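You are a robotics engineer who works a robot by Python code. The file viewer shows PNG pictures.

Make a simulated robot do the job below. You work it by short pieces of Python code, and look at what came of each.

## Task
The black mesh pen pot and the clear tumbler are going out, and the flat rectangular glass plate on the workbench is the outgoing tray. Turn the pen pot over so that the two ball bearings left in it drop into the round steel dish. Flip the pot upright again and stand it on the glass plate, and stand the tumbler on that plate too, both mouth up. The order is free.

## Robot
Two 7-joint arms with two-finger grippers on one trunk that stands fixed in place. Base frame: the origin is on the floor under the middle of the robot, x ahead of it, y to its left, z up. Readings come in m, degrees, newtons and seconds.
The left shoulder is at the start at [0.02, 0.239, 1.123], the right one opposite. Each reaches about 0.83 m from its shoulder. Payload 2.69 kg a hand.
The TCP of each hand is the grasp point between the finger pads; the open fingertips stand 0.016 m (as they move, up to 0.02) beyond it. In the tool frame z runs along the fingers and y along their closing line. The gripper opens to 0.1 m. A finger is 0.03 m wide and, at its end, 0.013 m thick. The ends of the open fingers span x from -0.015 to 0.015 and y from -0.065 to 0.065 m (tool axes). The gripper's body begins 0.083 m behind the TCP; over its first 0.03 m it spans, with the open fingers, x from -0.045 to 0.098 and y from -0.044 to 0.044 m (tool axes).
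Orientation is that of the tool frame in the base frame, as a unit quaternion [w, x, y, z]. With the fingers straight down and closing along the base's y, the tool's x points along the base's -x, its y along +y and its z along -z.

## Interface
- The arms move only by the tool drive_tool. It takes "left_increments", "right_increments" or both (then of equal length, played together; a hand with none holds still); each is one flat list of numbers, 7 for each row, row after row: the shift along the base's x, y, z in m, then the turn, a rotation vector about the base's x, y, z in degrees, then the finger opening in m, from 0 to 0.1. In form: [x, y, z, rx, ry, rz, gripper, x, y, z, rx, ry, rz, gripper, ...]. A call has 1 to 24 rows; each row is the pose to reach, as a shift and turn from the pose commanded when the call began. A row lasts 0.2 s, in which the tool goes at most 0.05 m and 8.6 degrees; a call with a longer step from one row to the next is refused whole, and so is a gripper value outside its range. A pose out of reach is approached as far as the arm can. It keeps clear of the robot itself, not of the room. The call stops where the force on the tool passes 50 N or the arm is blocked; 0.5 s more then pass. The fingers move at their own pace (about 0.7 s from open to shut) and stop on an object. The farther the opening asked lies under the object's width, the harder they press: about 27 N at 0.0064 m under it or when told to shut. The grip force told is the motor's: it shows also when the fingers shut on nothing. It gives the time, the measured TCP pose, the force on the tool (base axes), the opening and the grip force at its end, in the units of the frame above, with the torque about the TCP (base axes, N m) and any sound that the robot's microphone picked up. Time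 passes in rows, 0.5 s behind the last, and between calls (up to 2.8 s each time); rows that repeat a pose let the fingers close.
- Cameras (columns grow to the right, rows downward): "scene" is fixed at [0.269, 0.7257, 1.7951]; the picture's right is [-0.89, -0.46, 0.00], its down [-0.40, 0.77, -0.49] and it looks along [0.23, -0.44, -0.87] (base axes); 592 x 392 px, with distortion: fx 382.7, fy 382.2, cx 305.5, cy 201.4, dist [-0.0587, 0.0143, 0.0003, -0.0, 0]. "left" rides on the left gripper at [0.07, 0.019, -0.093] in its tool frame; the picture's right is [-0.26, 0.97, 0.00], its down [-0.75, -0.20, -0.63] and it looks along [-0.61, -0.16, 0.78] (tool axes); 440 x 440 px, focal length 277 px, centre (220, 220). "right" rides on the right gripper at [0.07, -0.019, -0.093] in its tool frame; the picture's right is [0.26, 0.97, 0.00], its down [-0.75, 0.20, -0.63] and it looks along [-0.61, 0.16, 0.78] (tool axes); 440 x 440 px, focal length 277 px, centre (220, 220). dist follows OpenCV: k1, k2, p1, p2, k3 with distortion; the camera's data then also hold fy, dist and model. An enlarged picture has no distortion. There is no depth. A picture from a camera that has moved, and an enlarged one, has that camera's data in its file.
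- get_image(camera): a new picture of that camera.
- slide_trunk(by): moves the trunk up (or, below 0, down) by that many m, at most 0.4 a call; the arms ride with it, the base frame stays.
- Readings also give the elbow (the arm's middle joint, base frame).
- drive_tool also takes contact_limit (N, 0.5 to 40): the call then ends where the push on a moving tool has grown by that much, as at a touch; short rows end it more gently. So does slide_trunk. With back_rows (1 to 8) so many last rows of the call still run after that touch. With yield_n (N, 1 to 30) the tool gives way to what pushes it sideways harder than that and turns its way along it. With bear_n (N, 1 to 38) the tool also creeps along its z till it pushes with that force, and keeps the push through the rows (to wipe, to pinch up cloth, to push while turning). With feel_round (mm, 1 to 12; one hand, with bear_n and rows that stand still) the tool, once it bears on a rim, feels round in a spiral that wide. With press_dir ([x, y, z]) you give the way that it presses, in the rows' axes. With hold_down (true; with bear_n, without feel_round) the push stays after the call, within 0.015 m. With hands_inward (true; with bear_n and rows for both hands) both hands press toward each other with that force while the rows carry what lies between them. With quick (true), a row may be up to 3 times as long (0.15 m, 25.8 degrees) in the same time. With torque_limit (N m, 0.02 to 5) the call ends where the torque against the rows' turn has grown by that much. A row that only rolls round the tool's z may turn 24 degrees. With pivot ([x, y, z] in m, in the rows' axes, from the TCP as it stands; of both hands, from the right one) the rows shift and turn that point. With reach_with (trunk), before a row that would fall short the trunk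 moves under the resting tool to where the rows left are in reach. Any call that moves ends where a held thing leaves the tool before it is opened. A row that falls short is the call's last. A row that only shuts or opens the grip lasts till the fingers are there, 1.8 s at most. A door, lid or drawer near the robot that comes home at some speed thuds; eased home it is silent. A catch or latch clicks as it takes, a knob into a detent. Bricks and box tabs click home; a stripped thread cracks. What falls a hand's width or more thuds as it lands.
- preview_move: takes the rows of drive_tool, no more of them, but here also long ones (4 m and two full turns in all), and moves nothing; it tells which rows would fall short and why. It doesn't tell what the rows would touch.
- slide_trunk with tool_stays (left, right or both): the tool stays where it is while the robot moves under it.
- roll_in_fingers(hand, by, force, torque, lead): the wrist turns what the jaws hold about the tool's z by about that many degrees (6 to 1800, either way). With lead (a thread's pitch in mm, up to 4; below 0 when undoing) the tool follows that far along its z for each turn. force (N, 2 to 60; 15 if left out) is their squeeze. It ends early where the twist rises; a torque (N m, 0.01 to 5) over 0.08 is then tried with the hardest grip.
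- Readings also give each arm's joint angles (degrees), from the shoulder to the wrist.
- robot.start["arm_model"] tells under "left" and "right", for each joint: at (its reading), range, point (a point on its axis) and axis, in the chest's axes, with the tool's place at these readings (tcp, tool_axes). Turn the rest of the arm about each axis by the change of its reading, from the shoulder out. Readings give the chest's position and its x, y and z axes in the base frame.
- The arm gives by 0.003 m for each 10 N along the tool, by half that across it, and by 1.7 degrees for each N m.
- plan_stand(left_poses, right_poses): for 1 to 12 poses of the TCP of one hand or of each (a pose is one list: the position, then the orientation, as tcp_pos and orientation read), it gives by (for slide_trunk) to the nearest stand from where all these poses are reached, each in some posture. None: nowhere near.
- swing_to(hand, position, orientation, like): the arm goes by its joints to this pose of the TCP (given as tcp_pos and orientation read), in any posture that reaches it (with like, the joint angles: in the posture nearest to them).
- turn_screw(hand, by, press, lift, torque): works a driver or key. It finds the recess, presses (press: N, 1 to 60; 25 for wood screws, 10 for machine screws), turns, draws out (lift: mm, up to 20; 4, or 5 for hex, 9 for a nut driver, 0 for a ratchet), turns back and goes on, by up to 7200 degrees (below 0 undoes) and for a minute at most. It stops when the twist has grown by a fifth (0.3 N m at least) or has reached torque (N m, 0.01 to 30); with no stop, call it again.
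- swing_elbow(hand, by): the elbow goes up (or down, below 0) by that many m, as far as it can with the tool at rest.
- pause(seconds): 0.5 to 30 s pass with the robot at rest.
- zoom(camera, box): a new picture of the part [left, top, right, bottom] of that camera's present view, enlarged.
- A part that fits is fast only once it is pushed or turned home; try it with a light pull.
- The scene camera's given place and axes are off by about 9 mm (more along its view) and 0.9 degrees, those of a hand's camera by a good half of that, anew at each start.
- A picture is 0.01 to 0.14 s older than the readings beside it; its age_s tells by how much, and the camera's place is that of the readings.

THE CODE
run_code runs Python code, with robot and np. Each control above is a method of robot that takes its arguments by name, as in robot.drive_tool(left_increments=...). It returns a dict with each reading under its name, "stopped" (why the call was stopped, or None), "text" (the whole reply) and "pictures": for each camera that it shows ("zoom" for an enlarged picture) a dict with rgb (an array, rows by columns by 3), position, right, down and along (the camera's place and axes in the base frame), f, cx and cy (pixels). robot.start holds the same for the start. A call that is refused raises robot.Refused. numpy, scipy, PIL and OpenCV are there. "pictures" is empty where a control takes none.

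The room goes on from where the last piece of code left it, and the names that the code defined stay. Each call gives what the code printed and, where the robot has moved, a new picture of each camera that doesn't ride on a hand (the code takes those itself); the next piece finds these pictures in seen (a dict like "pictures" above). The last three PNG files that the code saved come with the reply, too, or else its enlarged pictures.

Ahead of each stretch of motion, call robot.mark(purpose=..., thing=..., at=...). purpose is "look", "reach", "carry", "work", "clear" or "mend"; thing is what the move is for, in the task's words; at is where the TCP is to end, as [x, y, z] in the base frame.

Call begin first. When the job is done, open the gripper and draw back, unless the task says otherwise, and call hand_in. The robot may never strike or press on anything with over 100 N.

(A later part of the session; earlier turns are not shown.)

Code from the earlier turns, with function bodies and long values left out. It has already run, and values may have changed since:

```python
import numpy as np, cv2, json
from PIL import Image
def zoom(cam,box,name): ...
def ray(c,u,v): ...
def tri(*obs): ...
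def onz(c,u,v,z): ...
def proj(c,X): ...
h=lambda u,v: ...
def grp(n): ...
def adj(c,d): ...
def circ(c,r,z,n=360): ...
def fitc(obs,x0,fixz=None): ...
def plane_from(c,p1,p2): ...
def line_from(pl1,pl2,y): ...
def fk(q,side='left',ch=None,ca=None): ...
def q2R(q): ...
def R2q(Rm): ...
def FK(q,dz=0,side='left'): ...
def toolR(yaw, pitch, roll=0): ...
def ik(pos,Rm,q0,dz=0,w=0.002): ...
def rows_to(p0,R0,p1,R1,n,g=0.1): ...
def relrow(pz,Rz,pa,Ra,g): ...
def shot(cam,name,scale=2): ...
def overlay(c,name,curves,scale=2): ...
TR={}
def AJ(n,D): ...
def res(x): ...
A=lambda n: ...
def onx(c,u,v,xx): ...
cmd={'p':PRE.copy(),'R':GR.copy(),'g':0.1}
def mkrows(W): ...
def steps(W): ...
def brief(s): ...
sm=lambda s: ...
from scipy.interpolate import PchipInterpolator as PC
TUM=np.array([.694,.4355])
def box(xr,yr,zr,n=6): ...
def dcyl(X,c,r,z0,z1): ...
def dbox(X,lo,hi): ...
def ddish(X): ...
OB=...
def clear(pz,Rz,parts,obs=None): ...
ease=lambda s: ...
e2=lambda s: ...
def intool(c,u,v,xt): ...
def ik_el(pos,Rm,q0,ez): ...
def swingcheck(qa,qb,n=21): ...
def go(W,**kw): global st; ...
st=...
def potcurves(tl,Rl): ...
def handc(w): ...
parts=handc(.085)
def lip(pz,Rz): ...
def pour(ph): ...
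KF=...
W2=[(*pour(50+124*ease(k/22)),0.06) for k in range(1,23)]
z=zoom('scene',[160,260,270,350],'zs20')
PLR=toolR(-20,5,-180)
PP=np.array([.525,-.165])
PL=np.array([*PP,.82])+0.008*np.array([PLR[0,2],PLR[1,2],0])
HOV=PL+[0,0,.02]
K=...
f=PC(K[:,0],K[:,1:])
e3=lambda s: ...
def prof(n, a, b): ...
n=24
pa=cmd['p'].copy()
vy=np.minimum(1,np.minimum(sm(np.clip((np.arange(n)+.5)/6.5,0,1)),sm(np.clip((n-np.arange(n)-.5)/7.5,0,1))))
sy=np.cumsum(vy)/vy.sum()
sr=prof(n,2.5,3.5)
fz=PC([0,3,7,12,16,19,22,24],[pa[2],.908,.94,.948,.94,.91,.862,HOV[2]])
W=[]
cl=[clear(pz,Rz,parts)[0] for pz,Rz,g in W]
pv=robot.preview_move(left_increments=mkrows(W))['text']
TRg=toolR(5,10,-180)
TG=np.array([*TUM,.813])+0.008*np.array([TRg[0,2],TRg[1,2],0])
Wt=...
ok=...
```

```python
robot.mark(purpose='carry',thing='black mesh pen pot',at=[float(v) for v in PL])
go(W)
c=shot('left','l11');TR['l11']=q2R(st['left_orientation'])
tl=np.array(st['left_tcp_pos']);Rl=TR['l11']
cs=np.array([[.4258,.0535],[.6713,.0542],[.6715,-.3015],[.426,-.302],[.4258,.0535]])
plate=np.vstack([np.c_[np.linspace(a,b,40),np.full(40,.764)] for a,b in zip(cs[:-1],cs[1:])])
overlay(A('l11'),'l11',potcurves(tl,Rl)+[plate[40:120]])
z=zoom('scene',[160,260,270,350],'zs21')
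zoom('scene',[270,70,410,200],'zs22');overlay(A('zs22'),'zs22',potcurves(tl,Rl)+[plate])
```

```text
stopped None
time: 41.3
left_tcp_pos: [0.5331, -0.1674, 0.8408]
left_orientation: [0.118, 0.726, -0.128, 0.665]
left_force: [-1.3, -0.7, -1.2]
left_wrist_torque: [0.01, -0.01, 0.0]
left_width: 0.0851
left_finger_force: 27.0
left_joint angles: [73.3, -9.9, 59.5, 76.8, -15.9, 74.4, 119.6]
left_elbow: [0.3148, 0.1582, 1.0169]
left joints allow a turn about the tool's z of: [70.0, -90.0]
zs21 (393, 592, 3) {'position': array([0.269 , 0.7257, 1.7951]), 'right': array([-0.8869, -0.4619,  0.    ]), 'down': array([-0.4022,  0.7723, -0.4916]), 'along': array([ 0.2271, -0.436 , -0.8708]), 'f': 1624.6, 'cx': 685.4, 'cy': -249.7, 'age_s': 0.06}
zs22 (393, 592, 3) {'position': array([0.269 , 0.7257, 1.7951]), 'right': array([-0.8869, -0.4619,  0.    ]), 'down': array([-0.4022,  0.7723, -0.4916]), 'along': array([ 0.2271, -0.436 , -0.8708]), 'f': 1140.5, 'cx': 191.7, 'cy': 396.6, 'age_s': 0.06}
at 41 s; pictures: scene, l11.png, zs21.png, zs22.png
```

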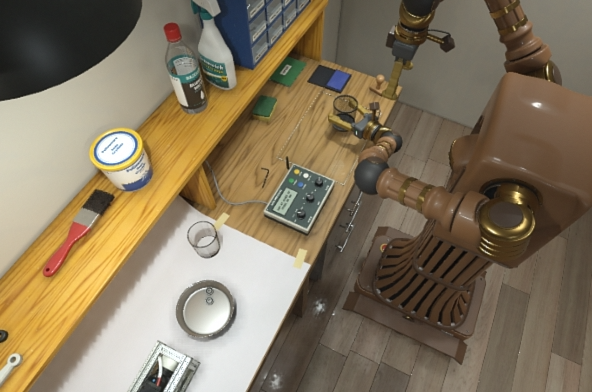

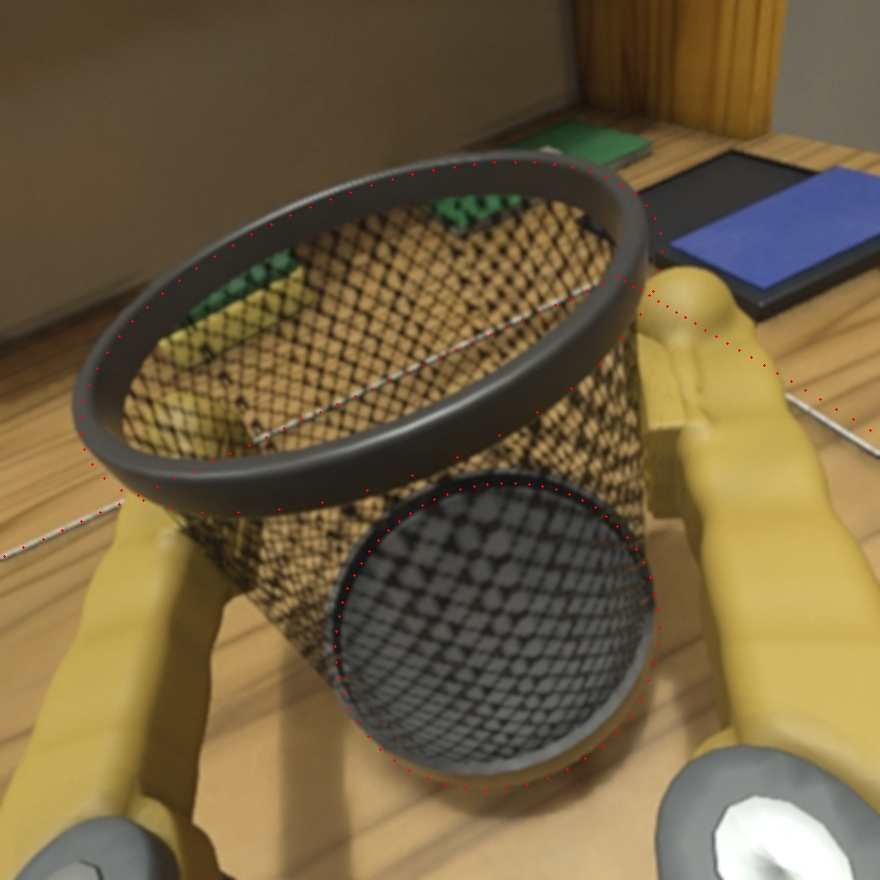

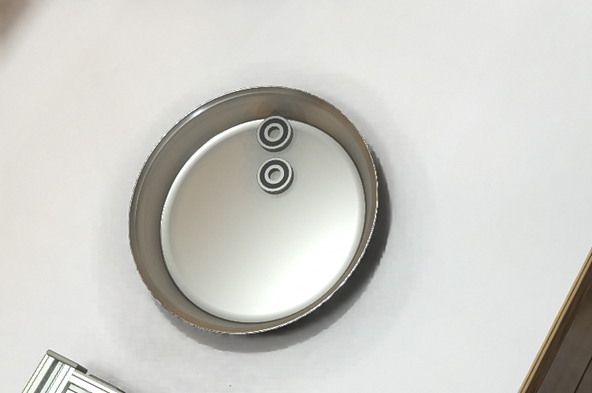

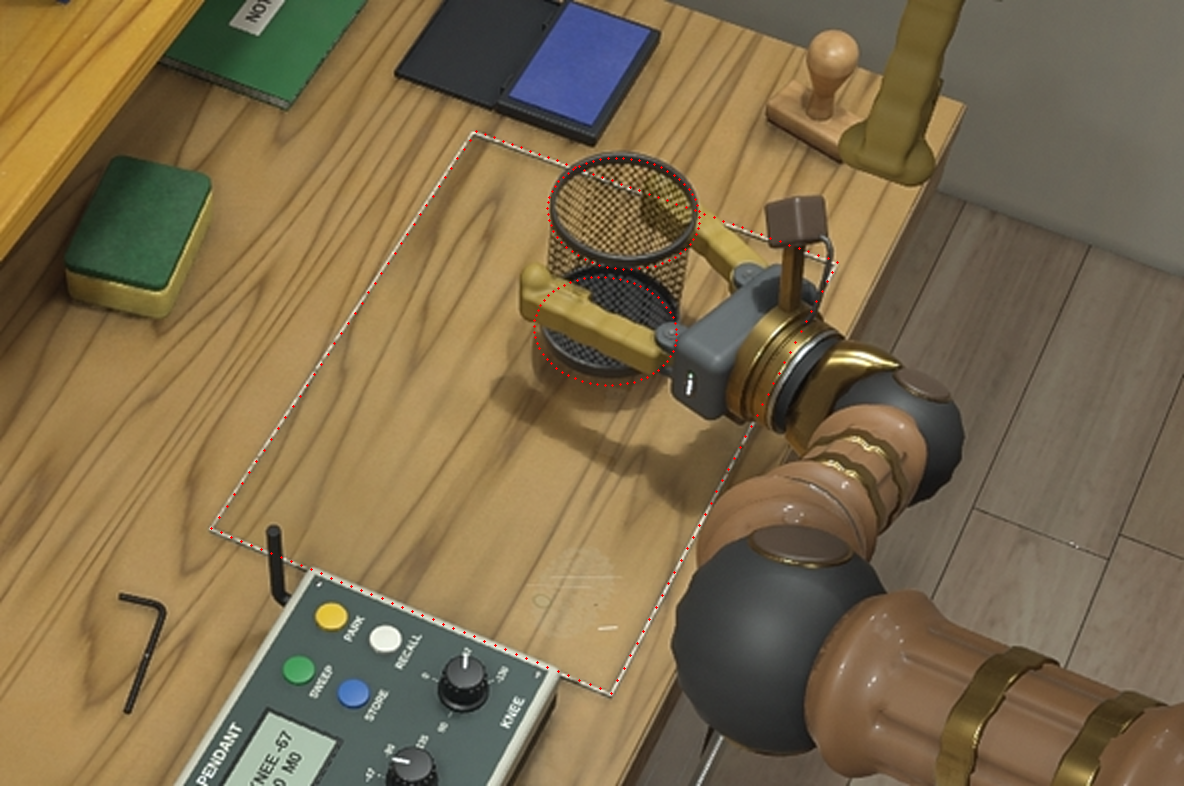

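```python
pa=cmd['p'].copy()
W=[(np.array([pa[0],pa[1],z_]),PLR,.06) for z_ in list(np.arange(.836,.823,-.004))+list(np.arange(.822,.809,-.002))]
robot.mark(purpose='carry',thing='black mesh pen pot',at=[float(v) for v in PL])
go(W,contact_limit=3)
c=shot('left','l12')
```

```text
stopped stopped in row 9 (left hand): the force on the tool changed by as much as was asked; the commanded pose now lies on the row's line, as far along as the tool got
time: 43.7
left_tcp_pos: [0.533, -0.1674, 0.8196]
left_orientation: [0.118, 0.726, -0.127, 0.666]
left_force: [-0.2, 0.3, -0.9]
left_wrist_torque: [0.01, 0.0, 0.01]
left_width: 0.0851
left_finger_force: 27.5
left_joint angles: [70.7, -10.8, 58.1, 72.9, -17.8, 73.1, 121.5]
left_elbow: [0.3073, 0.1544, 1.002]
left joints allow a turn about the tool's z of: [60.0, -80.0]
stopped in row 9 (left hand): the force on the tool changed by as much as was asked; the commanded pose now lies on the row's line, as far along as the tool got
at 44 s; pictures: scene, l12.png
```

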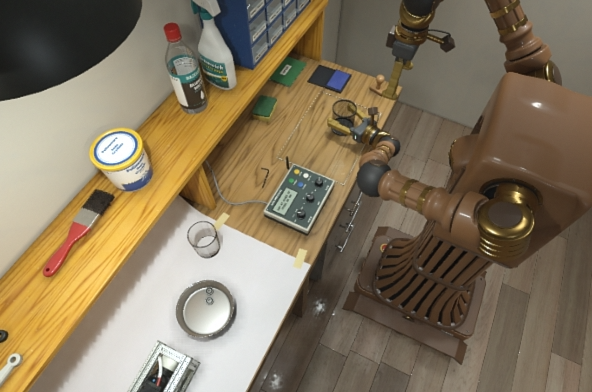

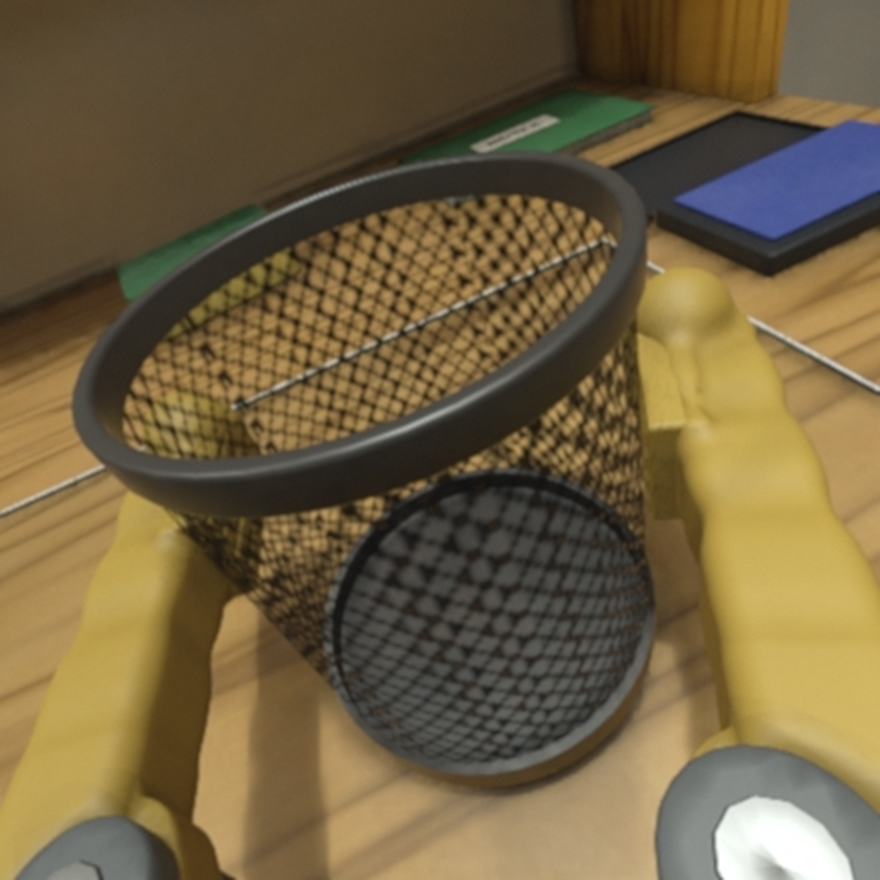

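```python
cmd['R']=PLR.copy();pa=cmd['p'].copy()
OB['pot']=lambda X:dcyl(X,PP,.042,.76,.861)
RET=pa-.075*PLR[:,2]+[0,0,.05]
W=[(pa,PLR,.1),(pa,PLR,.1)]+[(pa+(RET-pa)*s,PLR,.1) for s in prof(5,2,1.5)]
pv=robot.preview_move(left_increments=mkrows(W))['text'];print(pv,clear(RET,PLR,handc(.1)))
robot.mark(purpose='clear',thing='black mesh pen pot',at=[float(v) for v in RET])
go(W)
TPRE=TG-.105*TRg[:,2]
K=np.array([[0,*cmd['p'],-20,5],[.16,.452,-.06,.908,-16,6],[.5,.485,.15,.915,-7,8],[.8,.54,.34,.89,1,9.5],[1,*TPRE,5,10]])
f=PC(K[:,0],K[:,1:]);W=[]
for s in prof(19,3.5,6):
    v=f(s);W.append((v[:3],toolR(v[3],v[4],-180),.1))
print(steps(W));cl=[clear(pz,Rz,handc(.1))[0] for pz,Rz,g in W];print(cl)
pv=robot.preview_move(left_increments=mkrows(W))['text'];print(pv)
if st['ok'] and st['left_width']>.097 and pv.startswith('every') and max(s_[0] for s_ in steps(W))<.0495 and min(cl)[0]>.015:
    robot.mark(purpose='reach',thing='clear tumbler',at=[float(v) for v in TG])
    go(W)
    c=shot('left','l13');TR['l13']=q2R(st['left_orientation'])
    tc=[circ(TUM,.0405,.852,60),circ(TUM,.0343,.761,60)]
    overlay(A('l13'),'l13',tc)
    zoom('scene',[165,195,305,290],'zs23');overlay(A('zs23'),'zs23',tc)
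```

```text
every row is in reach [(0.027, 'fing', 'pot'), (0.075, 'body', 'table'), (0.091, 'body', 'pot')]
stopped None
time: 46.6
left_tcp_pos: [0.4616, -0.1422, 0.8752]
left_orientation: [0.118, 0.726, -0.127, 0.665]
left_force: [0.8, -0.7, 0.5]
left_wrist_torque: [-0.04, 0.03, 0.0]
left_width: 0.0997
left_finger_force: 0.1
left_joint angles: [76.3, -4.9, 60.7, 98.7, -15.1, 89.7, 114.5]
left_elbow: [0.3259, 0.1829, 1.0319]
left joints allow a turn about the tool's z of: [80.0, -110.0]
[(0.008, 0.4), (0.023, 1.0), (0.032, 1.5), (0.035, 1.7), (0.038, 1.7), (0.04, 1.7), (0.041, 1.8), (0.042, 1.8), (0.042, 1.7), (0.043, 1.8), (0.045, 1.8), (0.045, 1.8), (0.042, 1.7), (0.038, 1.5), (0.035, 1.3), (0.031, 1.0), (0.024, 0.7), (0.015, 0.4), (0.005, 0.1)]
[(0.025, 'fing', 'pot'), (0.027, 'fing', 'pot'), (0.04, 'fing', 'pot'), (0.053, 'fing', 'pot'), (0.071, 'fing', 'pot'), (0.072, 'fing', 'pend'), (0.07, 'body', 'pend'), (0.066, 'body', 'pend'), (0.063, 'body', 'pend'), (0.059, 'body', 'pend'), (0.053, 'body', 'pend'), (0.045, 'body', 'pend'), (0.041, 'body', 'pend'), (0.046, 'fing', 'pend'), (0.045, 'fing', 'pend'), (0.056, 'fing', 'pend'), (0.04, 'fing', 'dish'), (0.029, 'fing', 'dish'), (0.025, 'fing', 'dish')]
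every row is in reach
stopped None
time: 50.9
left_tcp_pos: [0.5983, 0.4276, 0.8296]
left_orientation: [-0.026, 0.765, 0.034, 0.642]
left_force: [0.4, -0.1, -0.2]
left_wrist_torque: [0.04, -0.01, -0.02]
left_width: 0.0997
left_finger_force: 0.1
left_joint angles: [88.6, 58.6, 43.4, 92.8, -38.3, 52.0, 145.9]
left_elbow: [0.2042, 0.5029, 1.0935]
left joints allow a turn about the tool's z of: [360.0, -30.0]
zs23 (393, 592, 3) {'position': array([0.269 , 0.7257, 1.7951]), 'right': array([-0.8869, -0.4619,  0.    ]), 'down': array([-0.4022,  0.7723, -0.4916]), 'along': array([ 0.2271, -0.436 , -0.8708]), 'f': 1562.7, 'cx': 586.9, 'cy': 26.3, 'age_s': 0.054}
at 51 s; pictures: scene, l13.png, zs23.png
```

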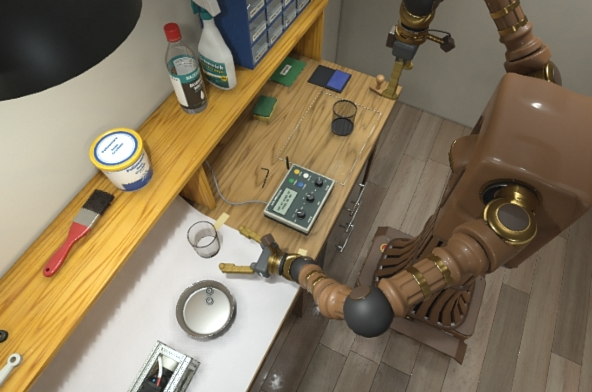

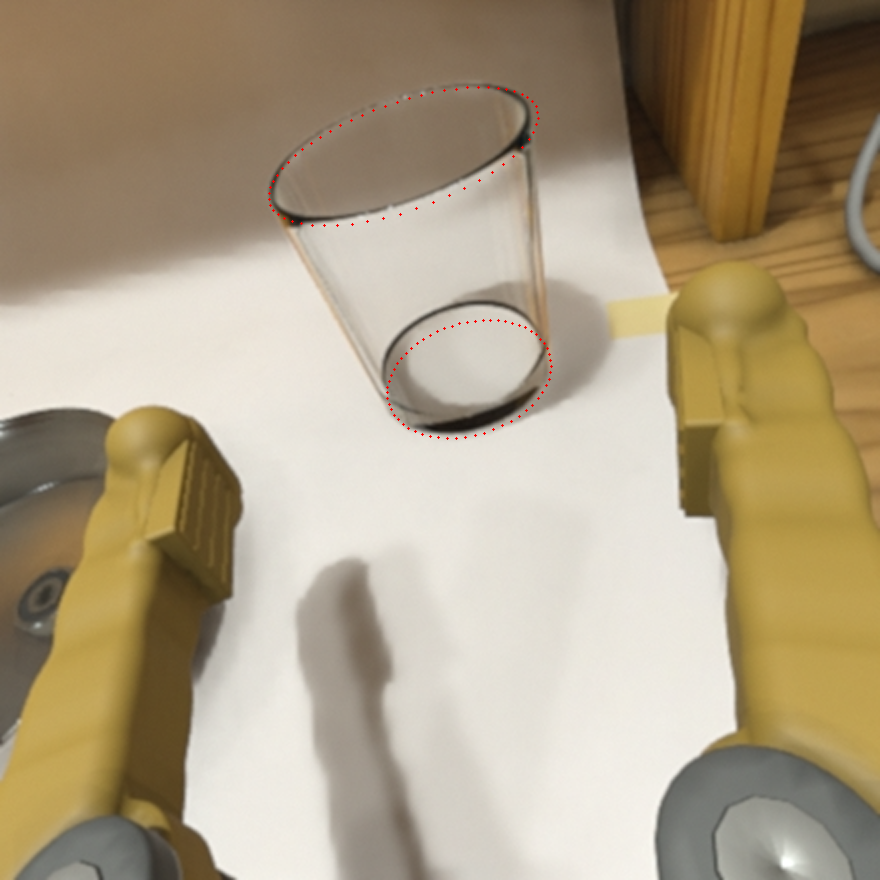

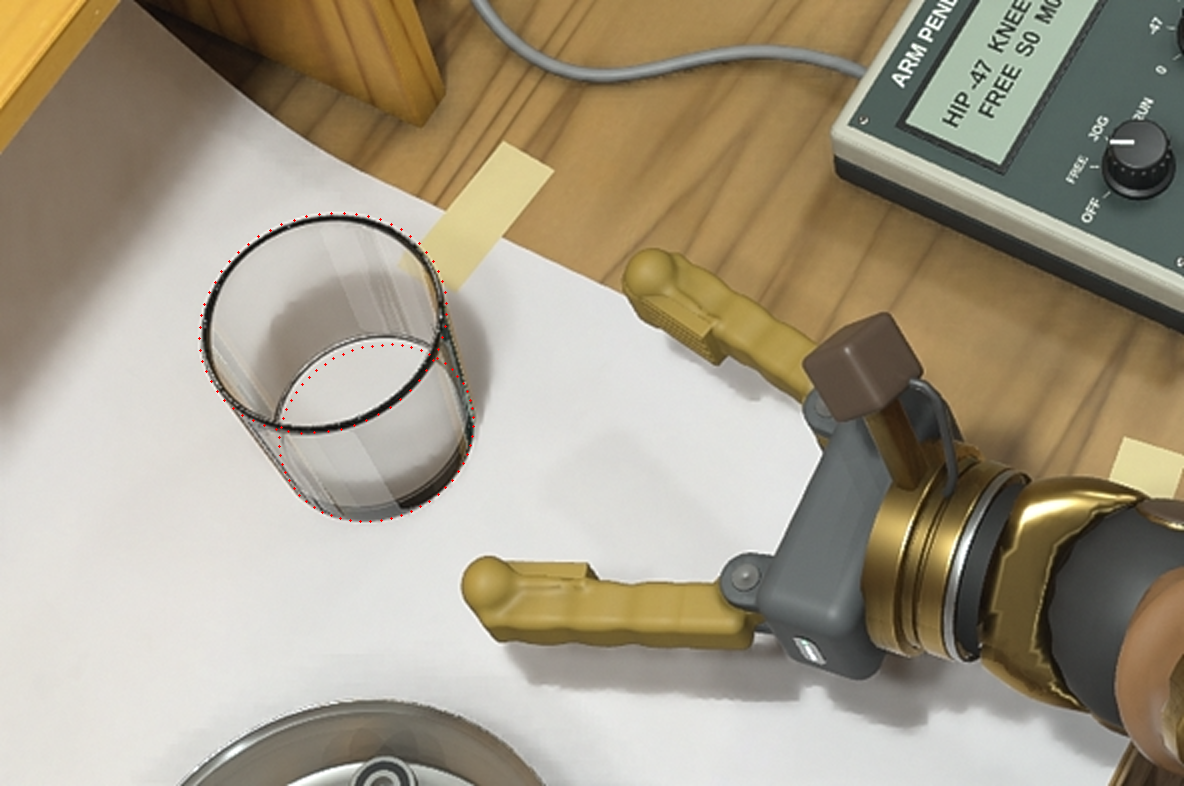

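```python
TUM=np.array([.695,.436]);TRg=toolR(5,8,-180)
TG=np.array([*TUM,.813])+0.008*np.array([TRg[0,2],TRg[1,2],0])
pa=cmd['p'].copy()
W=[(pa+(TG-pa)*sm(k/8),toolR(5,10-2*sm(k/8),-180),.1) for k in range(1,9)]+[(TG,TRg,.1),(TG,TRg,.05),(TG,TRg,.05)]
print(clear(TG,TRg,handc(.1)))
pv=robot.preview_move(left_increments=mkrows(W))['text'];print(pv)
if pv.startswith('every'):
    robot.mark(purpose='reach',thing='clear tumbler',at=[float(v) for v in TG])
    go(W)
c=shot('left','l14');TR['l14']=q2R(st['left_orientation'])
tc=[circ(TUM,.0405,.852,60),circ(TUM,.0343,.761,60)]
overlay(A('l14'),'l14',tc)
zoom('scene',[170,205,270,285],'zs24');overlay(A('zs24'),'zs24',tc)
```

```text
[(0.009, 'fing', 'tumb'), (0.016, 'body', 'table'), (0.016, 'body', 'tumb')]
every row is in reach
stopped None
time: 53.9
left_tcp_pos: [0.7023, 0.4369, 0.8117]
left_orientation: [-0.029, 0.755, 0.034, 0.654]
left_force: [-1.5, 1.2, 1.8]
left_mean force: [-0.14, 0.24, 0.31]
left_wrist_torque: [0.05, -0.03, 0.04]
left_width: 0.0818
left_finger_force: 26.2
left_joint angles: [79.5, 41.7, 48.3, 60.0, -41.8, 41.1, 161.5]
left_elbow: [0.268, 0.4357, 1.0562]
left joints allow a turn about the tool's z of: [360.0, -10.0]
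zs24 (393, 592, 3) {'position': array([0.269 , 0.7257, 1.7951]), 'right': array([-0.8869, -0.4619,  0.    ]), 'down': array([-0.4022,  0.7723, -0.4916]), 'along': array([ 0.2271, -0.436 , -0.8708]), 'f': 1855.7, 'cx': 713.8, 'cy': -17.5, 'age_s': 0.052}
at 54 s; pictures: scene, l14.png, zs24.png
```

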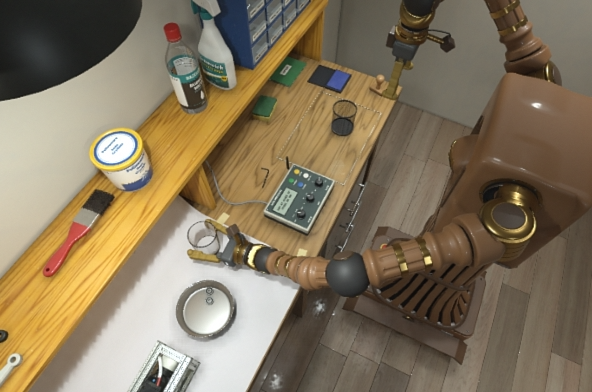

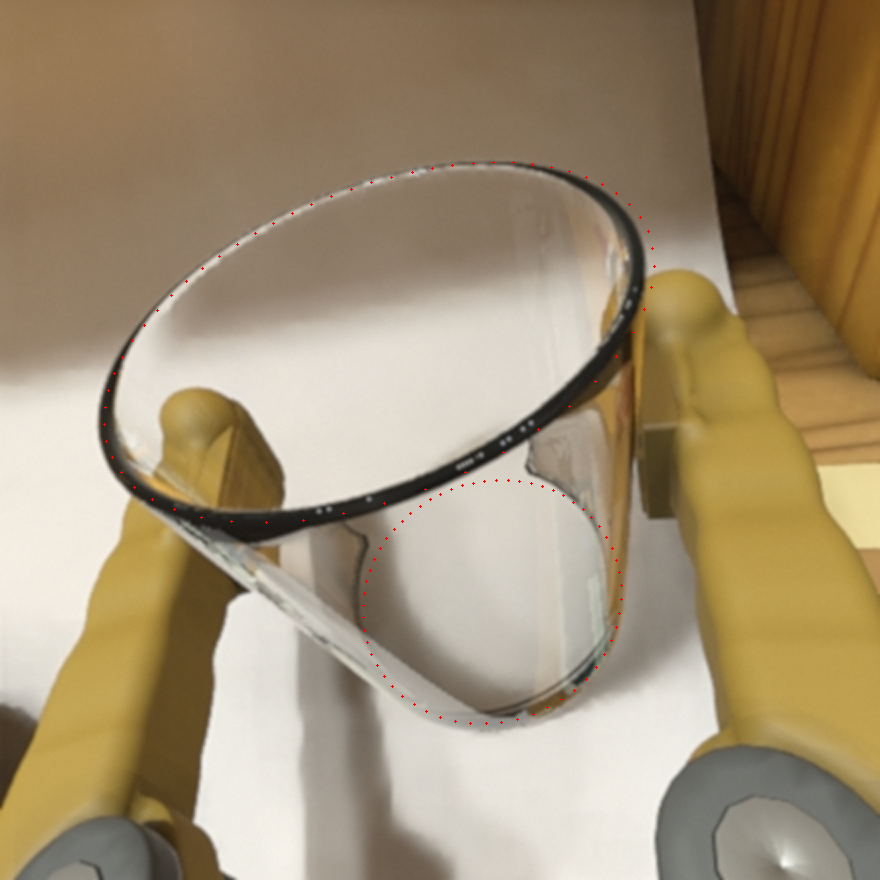

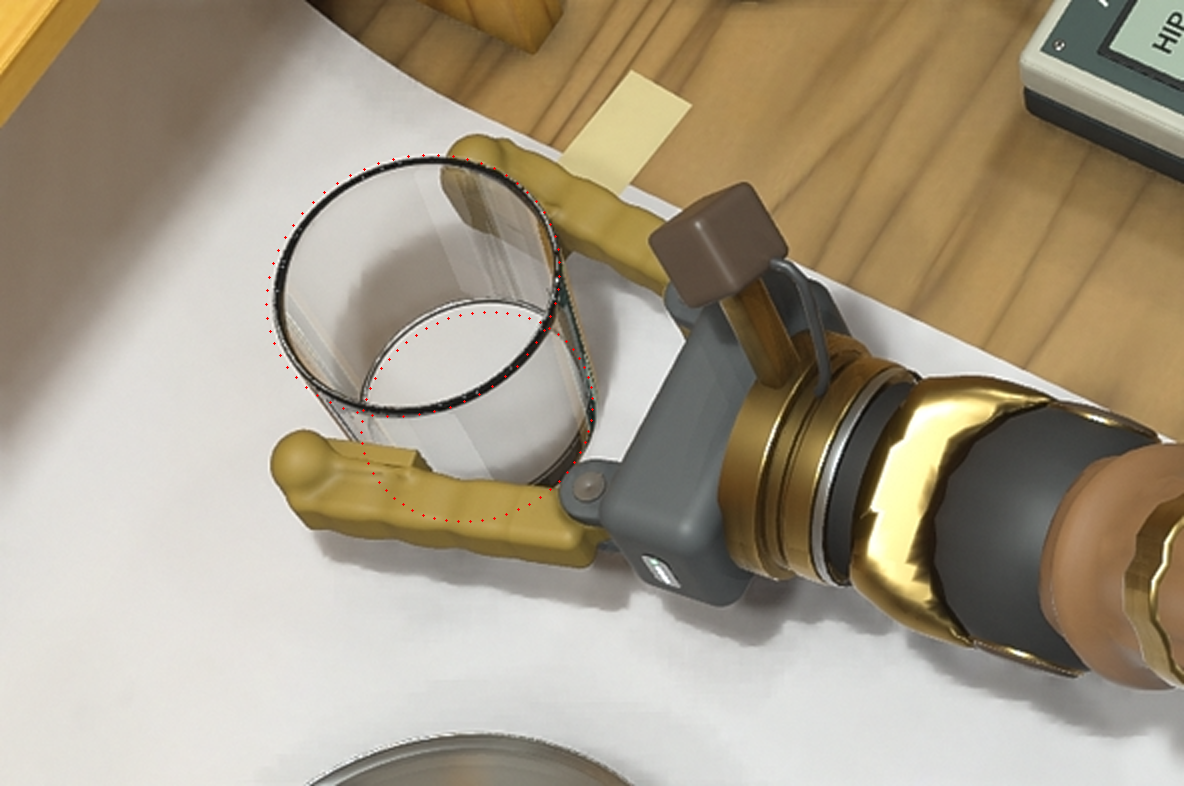

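```python
LT=TG+[-.004,0,.03]
W=[(TG+(LT-TG)*sm(k/5),TRg,.05) for k in range(1,6)]
robot.mark(purpose='carry',thing='clear tumbler',at=[float(v) for v in LT])
go(W)
c=shot('left','l15');TR['l15']=q2R(st['left_orientation'])
def tumcurves(tl,Rl): return [((circ(TUM,r_,z,60)-TG)@TRg)@Rl.T+tl for r_,z in((.0343,.761),(.0405,.852))]
tl=np.array(st['left_tcp_pos']);Rl=TR['l15']
overlay(A('l15'),'l15',tumcurves(tl,Rl))
TLR=toolR(-15,8,-180);TP=np.array([.535,-.032]);TL=np.array([*TP,.816])+0.008*np.array([TLR[0,2],TLR[1,2],0]);TH=TL+[0,0,.018]
OB.pop('tumb',None)
tparts=handc(.082);tparts['tumb']=(np.vstack([circ(TUM,.041,z,36) for z in np.linspace(.76,.852,7)])-TG)@TRg
K=np.array([[0,*cmd['p'],5],[.17,.655,.405,.893,3],[.38,.595,.30,.922,-1],[.68,.552,.12,.922,-9],[.86,.544,-.005,.895,-14],[1,*TH,-15]])
f=PC(K[:,0],K[:,1:]);W=[]
for s in prof(23,4,6):
    v=f(s);W.append((v[:3],toolR(v[3],8,-180),.05))
for (pz,Rz,g),s_ in zip(W,steps(W)): print(pz.round(3),s_,clear(pz,Rz,tparts))
print(clear(TL,TLR,handc(.1)))
pv=robot.preview_move(left_increments=mkrows(W))['text'];print(pv)
```

```text
stopped None
time: 55.4
left_tcp_pos: [0.6974, 0.4356, 0.8406]
left_orientation: [-0.029, 0.755, 0.034, 0.654]
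left_force: [0.7, 0.4, -1.9]
left_wrist_torque: [0.01, -0.04, 0.0]
left_width: 0.0818
left_finger_force: 26.7
left_joint angles: [84.9, 45.4, 47.4, 67.2, -38.9, 40.8, 156.4]
left_elbow: [0.2578, 0.4525, 1.0789]
left joints allow a turn about the tool's z of: [360.0, -90.0]
[0.696 0.436 0.847] (0.004, 0.1) [(0.034, 'tumb', 'table'), (0.049, 'body', 'table'), (0.05, 'fing', 'dish')]
[0.689 0.433 0.857] (0.013, 0.3) [(0.044, 'tumb', 'table'), (0.053, 'fing', 'post'), (0.058, 'fing', 'dish')]
[0.678 0.426 0.871] (0.019, 0.5) [(0.056, 'fing', 'post'), (0.058, 'tumb', 'table'), (0.071, 'tumb', 'dish')]
[0.665 0.415 0.885] (0.022, 0.6) [(0.063, 'fing', 'post'), (0.072, 'tumb', 'table'), (0.08, 'tumb', 'dish')]
[0.651 0.401 0.896] (0.023, 0.7) [(0.074, 'fing', 'post'), (0.08, 'tumb', 'shelf'), (0.083, 'tumb', 'table')]
[0.636 0.38  0.906] (0.028, 0.9) [(0.071, 'tumb', 'pend'), (0.08, 'wrist', 'pend'), (0.083, 'fing', 'pend')]
[0.619 0.353 0.914] (0.033, 1.0) [(0.053, 'tumb', 'pend'), (0.075, 'wrist', 'pend'), (0.076, 'body', 'pend')]
[0.605 0.323 0.92 ] (0.034, 1.1) [(0.046, 'tumb', 'pend'), (0.065, 'body', 'pend'), (0.076, 'wrist', 'pend')]
[0.593 0.295 0.922] (0.031, 1.1) [(0.047, 'tumb', 'pend'), (0.063, 'body', 'pend'), (0.08, 'wrist', 'pend')]
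[0.583 0.266 0.922] (0.03, 1.2) [(0.047, 'tumb', 'pend'), (0.063, 'body', 'pend'), (0.081, 'fing', 'pend')]
[0.574 0.236 0.922] (0.031, 1.3) [(0.047, 'tumb', 'pend'), (0.063, 'body', 'pend'), (0.081, 'fing', 'pend')]
[0.566 0.205 0.922] (0.032, 1.4) [(0.047, 'tumb', 'pend'), (0.063, 'body', 'pend'), (0.076, 'fing', 'ant')]
[0.56  0.173 0.922] (0.032, 1.5) [(0.047, 'tumb', 'pend'), (0.056, 'tumb', 'ant'), (0.063, 'body', 'pend')]
[0.554 0.141 0.922] (0.033, 1.4) [(0.038, 'tumb', 'ant'), (0.047, 'tumb', 'pend'), (0.063, 'body', 'pend')]
[0.551 0.107 0.922] (0.034, 1.4) [(0.029, 'tumb', 'ant'), (0.047, 'tumb', 'pend'), (0.062, 'body', 'pend')]
[0.548 0.066 0.917] (0.041, 1.7) [(0.031, 'tumb', 'ant'), (0.042, 'tumb', 'pend'), (0.057, 'body', 'pend')]
[0.546 0.025 0.908] (0.041, 1.6) [(0.033, 'tumb', 'pend'), (0.049, 'body', 'pend'), (0.049, 'tumb', 'ant')]
[ 0.544 -0.003  0.896] (0.03, 1.1) [(0.038, 'tumb', 'pend'), (0.05, 'body', 'pend'), (0.055, 'fing', 'ant')]
[ 0.543 -0.017  0.882] (0.02, 0.5) [(0.046, 'fing', 'pot'), (0.047, 'tumb', 'pend'), (0.05, 'body', 'pend')]
[ 0.543 -0.028  0.865] (0.02, 0.3) [(0.035, 'fing', 'pot'), (0.043, 'fing', 'pend'), (0.044, 'body', 'pend')]
[ 0.543 -0.033  0.849] (0.017, 0.2) [(0.03, 'fing', 'pot'), (0.033, 'fing', 'pend'), (0.035, 'body', 'pend')]
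[ 0.543 -0.034  0.838] (0.011, 0.0) [(0.025, 'tumb', 'table'), (0.029, 'fing', 'pend'), (0.029, 'fing', 'pot')]
[ 0.543 -0.034  0.834] (0.004, 0.0) [(0.021, 'tumb', 'table'), (0.027, 'fing', 'pend'), (0.029, 'fing', 'pot')]
[(0.018, 'fing', 'pend'), (0.019, 'body', 'table'), (0.02, 'fing', 'pot')]
every row is in reach
at 55 s; pictures: scene, l15.png
```

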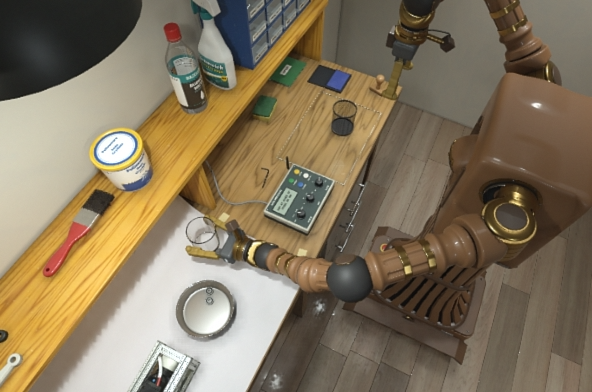

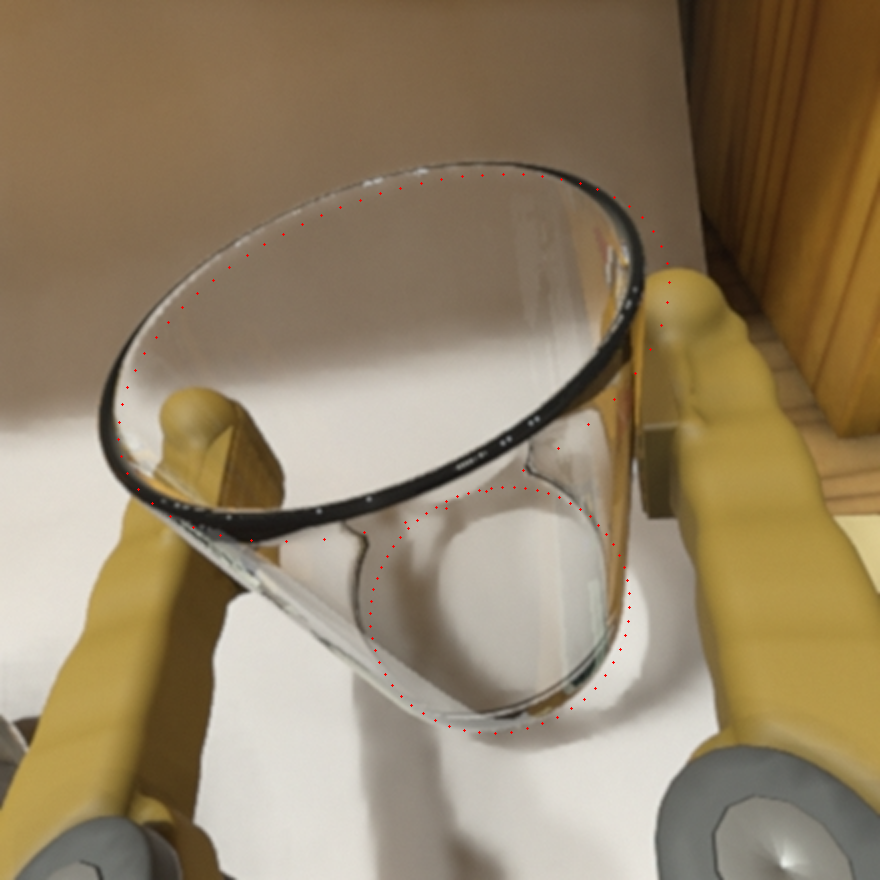

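```python
robot.mark(purpose='carry',thing='clear tumbler',at=[float(v) for v in TL])
go(W)
c=shot('left','l16');TR['l16']=q2R(st['left_orientation'])
tl=np.array(st['left_tcp_pos']);Rl=TR['l16']
zoom('scene',[270,90,410,210],'zs25');overlay(A('zs25'),'zs25',tumcurves(tl,Rl)+[plate])
```

```text
stopped None
time: 60.4
left_tcp_pos: [0.5437, -0.0346, 0.8326]
left_orientation: [0.086, 0.75, -0.099, 0.649]
left_force: [0.2, -0.6, -3.4]
left_wrist_torque: [0.03, -0.04, 0.02]
left_width: 0.0818
left_finger_force: 26.9
left_joint angles: [79.9, 7.2, 53.1, 95.9, -15.4, 79.8, 125.1]
left_elbow: [0.3328, 0.2546, 1.0514]
left joints allow a turn about the tool's z of: [110.0, -130.0]
zs25 (393, 592, 3) {'position': array([0.269 , 0.7257, 1.7951]), 'right': array([-0.8869, -0.4619,  0.    ]), 'down': array([-0.4022,  0.7723, -0.4916]), 'along': array([ 0.2271, -0.436 , -0.8708]), 'f': 1238.9, 'cx': 183.0, 'cy': 364.4, 'age_s': 0.098}
at 60 s; pictures: scene, l16.png, zs25.png
```

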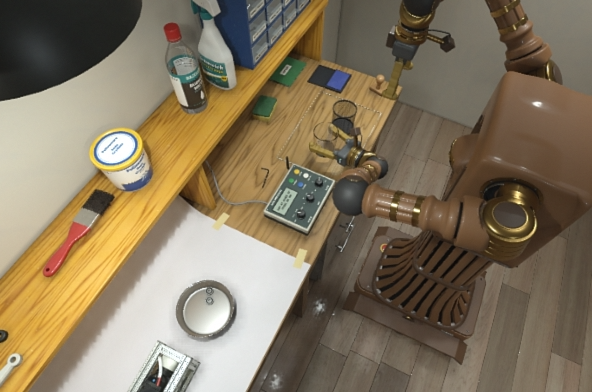

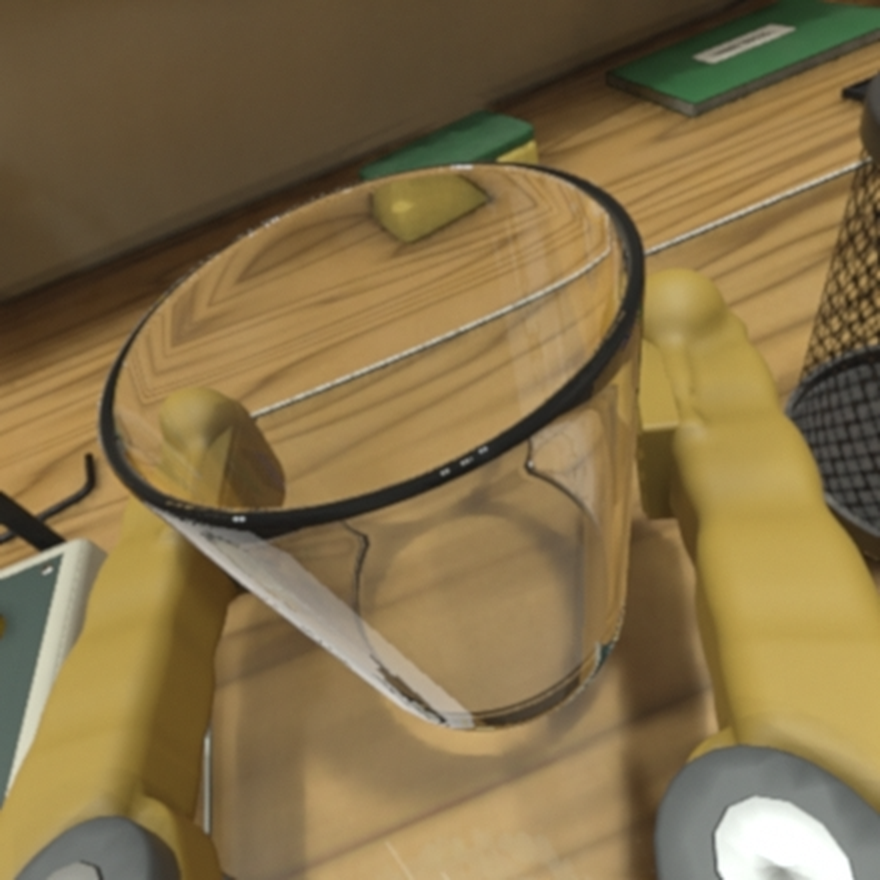

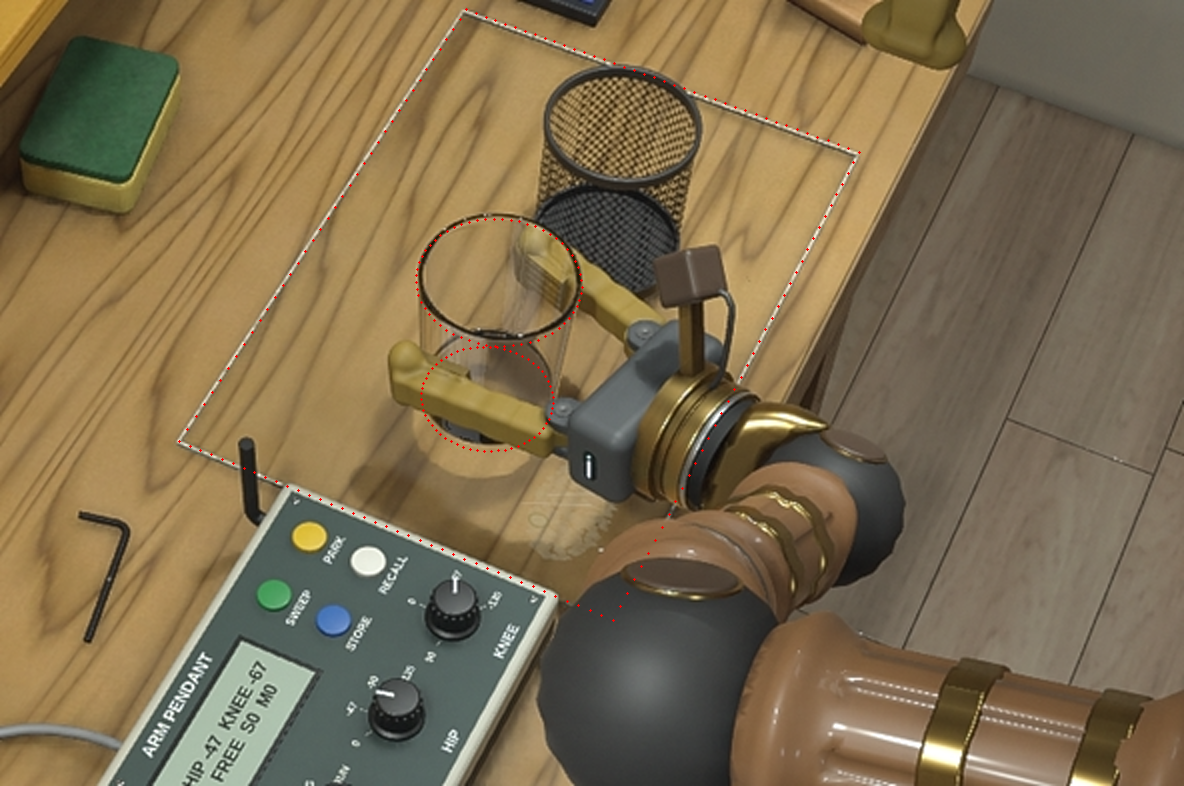

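```python
pa=cmd['p'].copy()
W=[(np.array([pa[0],pa[1],z_]),TLR,.05) for z_ in list(np.arange(.830,.821,-.004))+list(np.arange(.820,.805,-.002))]
robot.mark(purpose='carry',thing='clear tumbler',at=[float(v) for v in TL])
go(W,contact_limit=3.5)
c=shot('left','l17')
```

```text
stopped stopped in row 8 (left hand): the force on the tool changed by as much as was asked; the commanded pose now lies on the row's line, as far along as the tool got
time: 62.5
left_tcp_pos: [0.5429, -0.0356, 0.8143]
left_orientation: [0.085, 0.749, -0.098, 0.649]
left_force: [0.4, 0.3, -2.0]
left_wrist_torque: [0.03, -0.01, 0.0]
left_width: 0.0818
left_finger_force: 27.0
left_joint angles: [77.7, 6.5, 52.4, 93.1, -16.9, 79.1, 126.3]
left_elbow: [0.3315, 0.2548, 1.0375]
left joints allow a turn about the tool's z of: [110.0, -130.0]
stopped in row 8 (left hand): the force on the tool changed by as much as was asked; the commanded pose now lies on the row's line, as far along as the tool got
at 63 s; pictures: scene, l17.png
```

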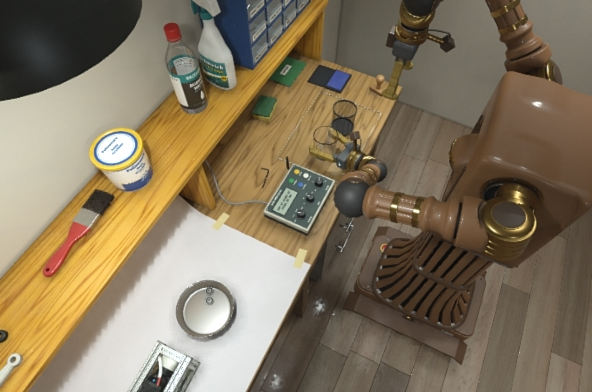

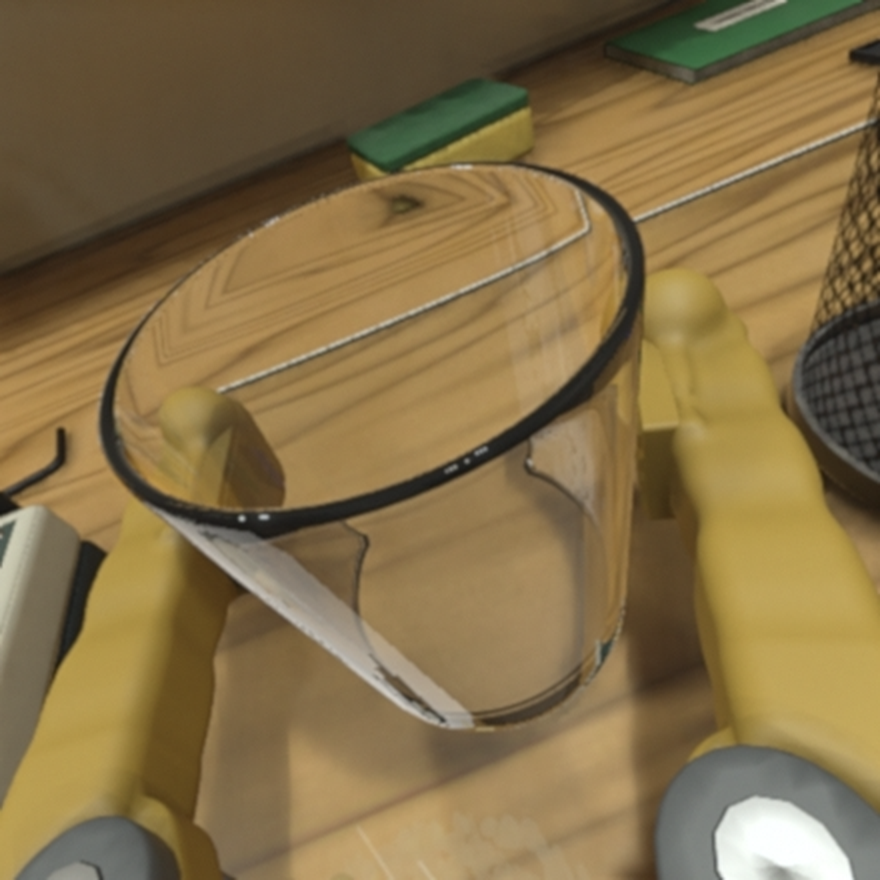

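```python
cmd['R']=TLR.copy();pa=cmd['p'].copy()
OB['tumb']=lambda X:dcyl(X,TP+[0,-.0015],.041,.76,.856)
RET=pa-.125*TLR[:,2]+[0,0,.10]
W=[(pa,TLR,.1),(pa,TLR,.1)]+[(pa+(RET-pa)*s,TLR,.1) for s in prof(8,3,3)]
print([clear(pz,Rz,handc(.1))[:2] for pz,Rz,g in W])
pv=robot.preview_move(left_increments=mkrows(W))['text'];print(pv)
if pv.startswith('every'):
    robot.mark(purpose='clear',thing='clear tumbler',at=[float(v) for v in RET])
    go(W)
c=shot('left','l18')
z=zoom('scene',[255,80,405,240],'zs26');Image.fromarray(z['rgb']).resize((1184,786),Image.LANCZOS).save('zs26.png')
z=zoom('scene',[160,260,270,350],'zs27')
```

```text
[[(0.009, 'fing', 'tumb'), (0.015, 'body', 'tumb')], [(0.009, 'fing', 'tumb'), (0.015, 'body', 'tumb')], [(0.009, 'fing', 'tumb'), (0.018, 'fing', 'pend')], [(0.009, 'fing', 'tumb'), (0.016, 'fing', 'pend')], [(0.01, 'fing', 'tumb'), (0.028, 'fing', 'pend')], [(0.021, 'fing', 'tumb'), (0.043, 'fing', 'pend')], [(0.04, 'fing', 'tumb'), (0.058, 'fing', 'pend')], [(0.064, 'fing', 'tumb'), (0.074, 'fing', 'pend')], [(0.083, 'fing', 'tumb'), (0.087, 'fing', 'pend')], [(0.09, 'fing', 'tumb'), (0.092, 'fing', 'pend')]]
every row is in reach
stopped None
time: 65.3
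left_tcp_pos: [0.4241, -0.0025, 0.9338]
left_orientation: [0.086, 0.751, -0.099, 0.647]
left_force: [0.3, 0.9, 1.4]
left_wrist_torque: [0.01, 0.03, 0.0]
left_width: 0.0999
left_finger_force: 0.1
left_joint angles: [87.4, 13.4, 57.3, 131.4, -11.0, 104.2, 115.4]
left_elbow: [0.3389, 0.2877, 1.0919]
left joints allow a turn about the tool's z of: [110.0, -140.0]
zs26 (393, 592, 3) {'position': array([0.269 , 0.7257, 1.7951]), 'right': array([-0.8869, -0.4619,  0.    ]), 'down': array([-0.4022,  0.7723, -0.4916]), 'along': array([ 0.2271, -0.436 , -0.8708]), 'f': 929.3, 'cx': 235.7, 'cy': 298.2, 'age_s': 0.102}
zs27 (393, 592, 3) {'position': array([0.269 , 0.7257, 1.7951]), 'right': array([-0.8869, -0.4619,  0.    ]), 'down': array([-0.4022,  0.7723, -0.4916]), 'along': array([ 0.2271, -0.436 , -0.8708]), 'f': 1624.6, 'cx': 685.4, 'cy': -249.7, 'age_s': 0.102}
at 65 s; pictures: scene, l18.png, zs26.png, zs27.png
```

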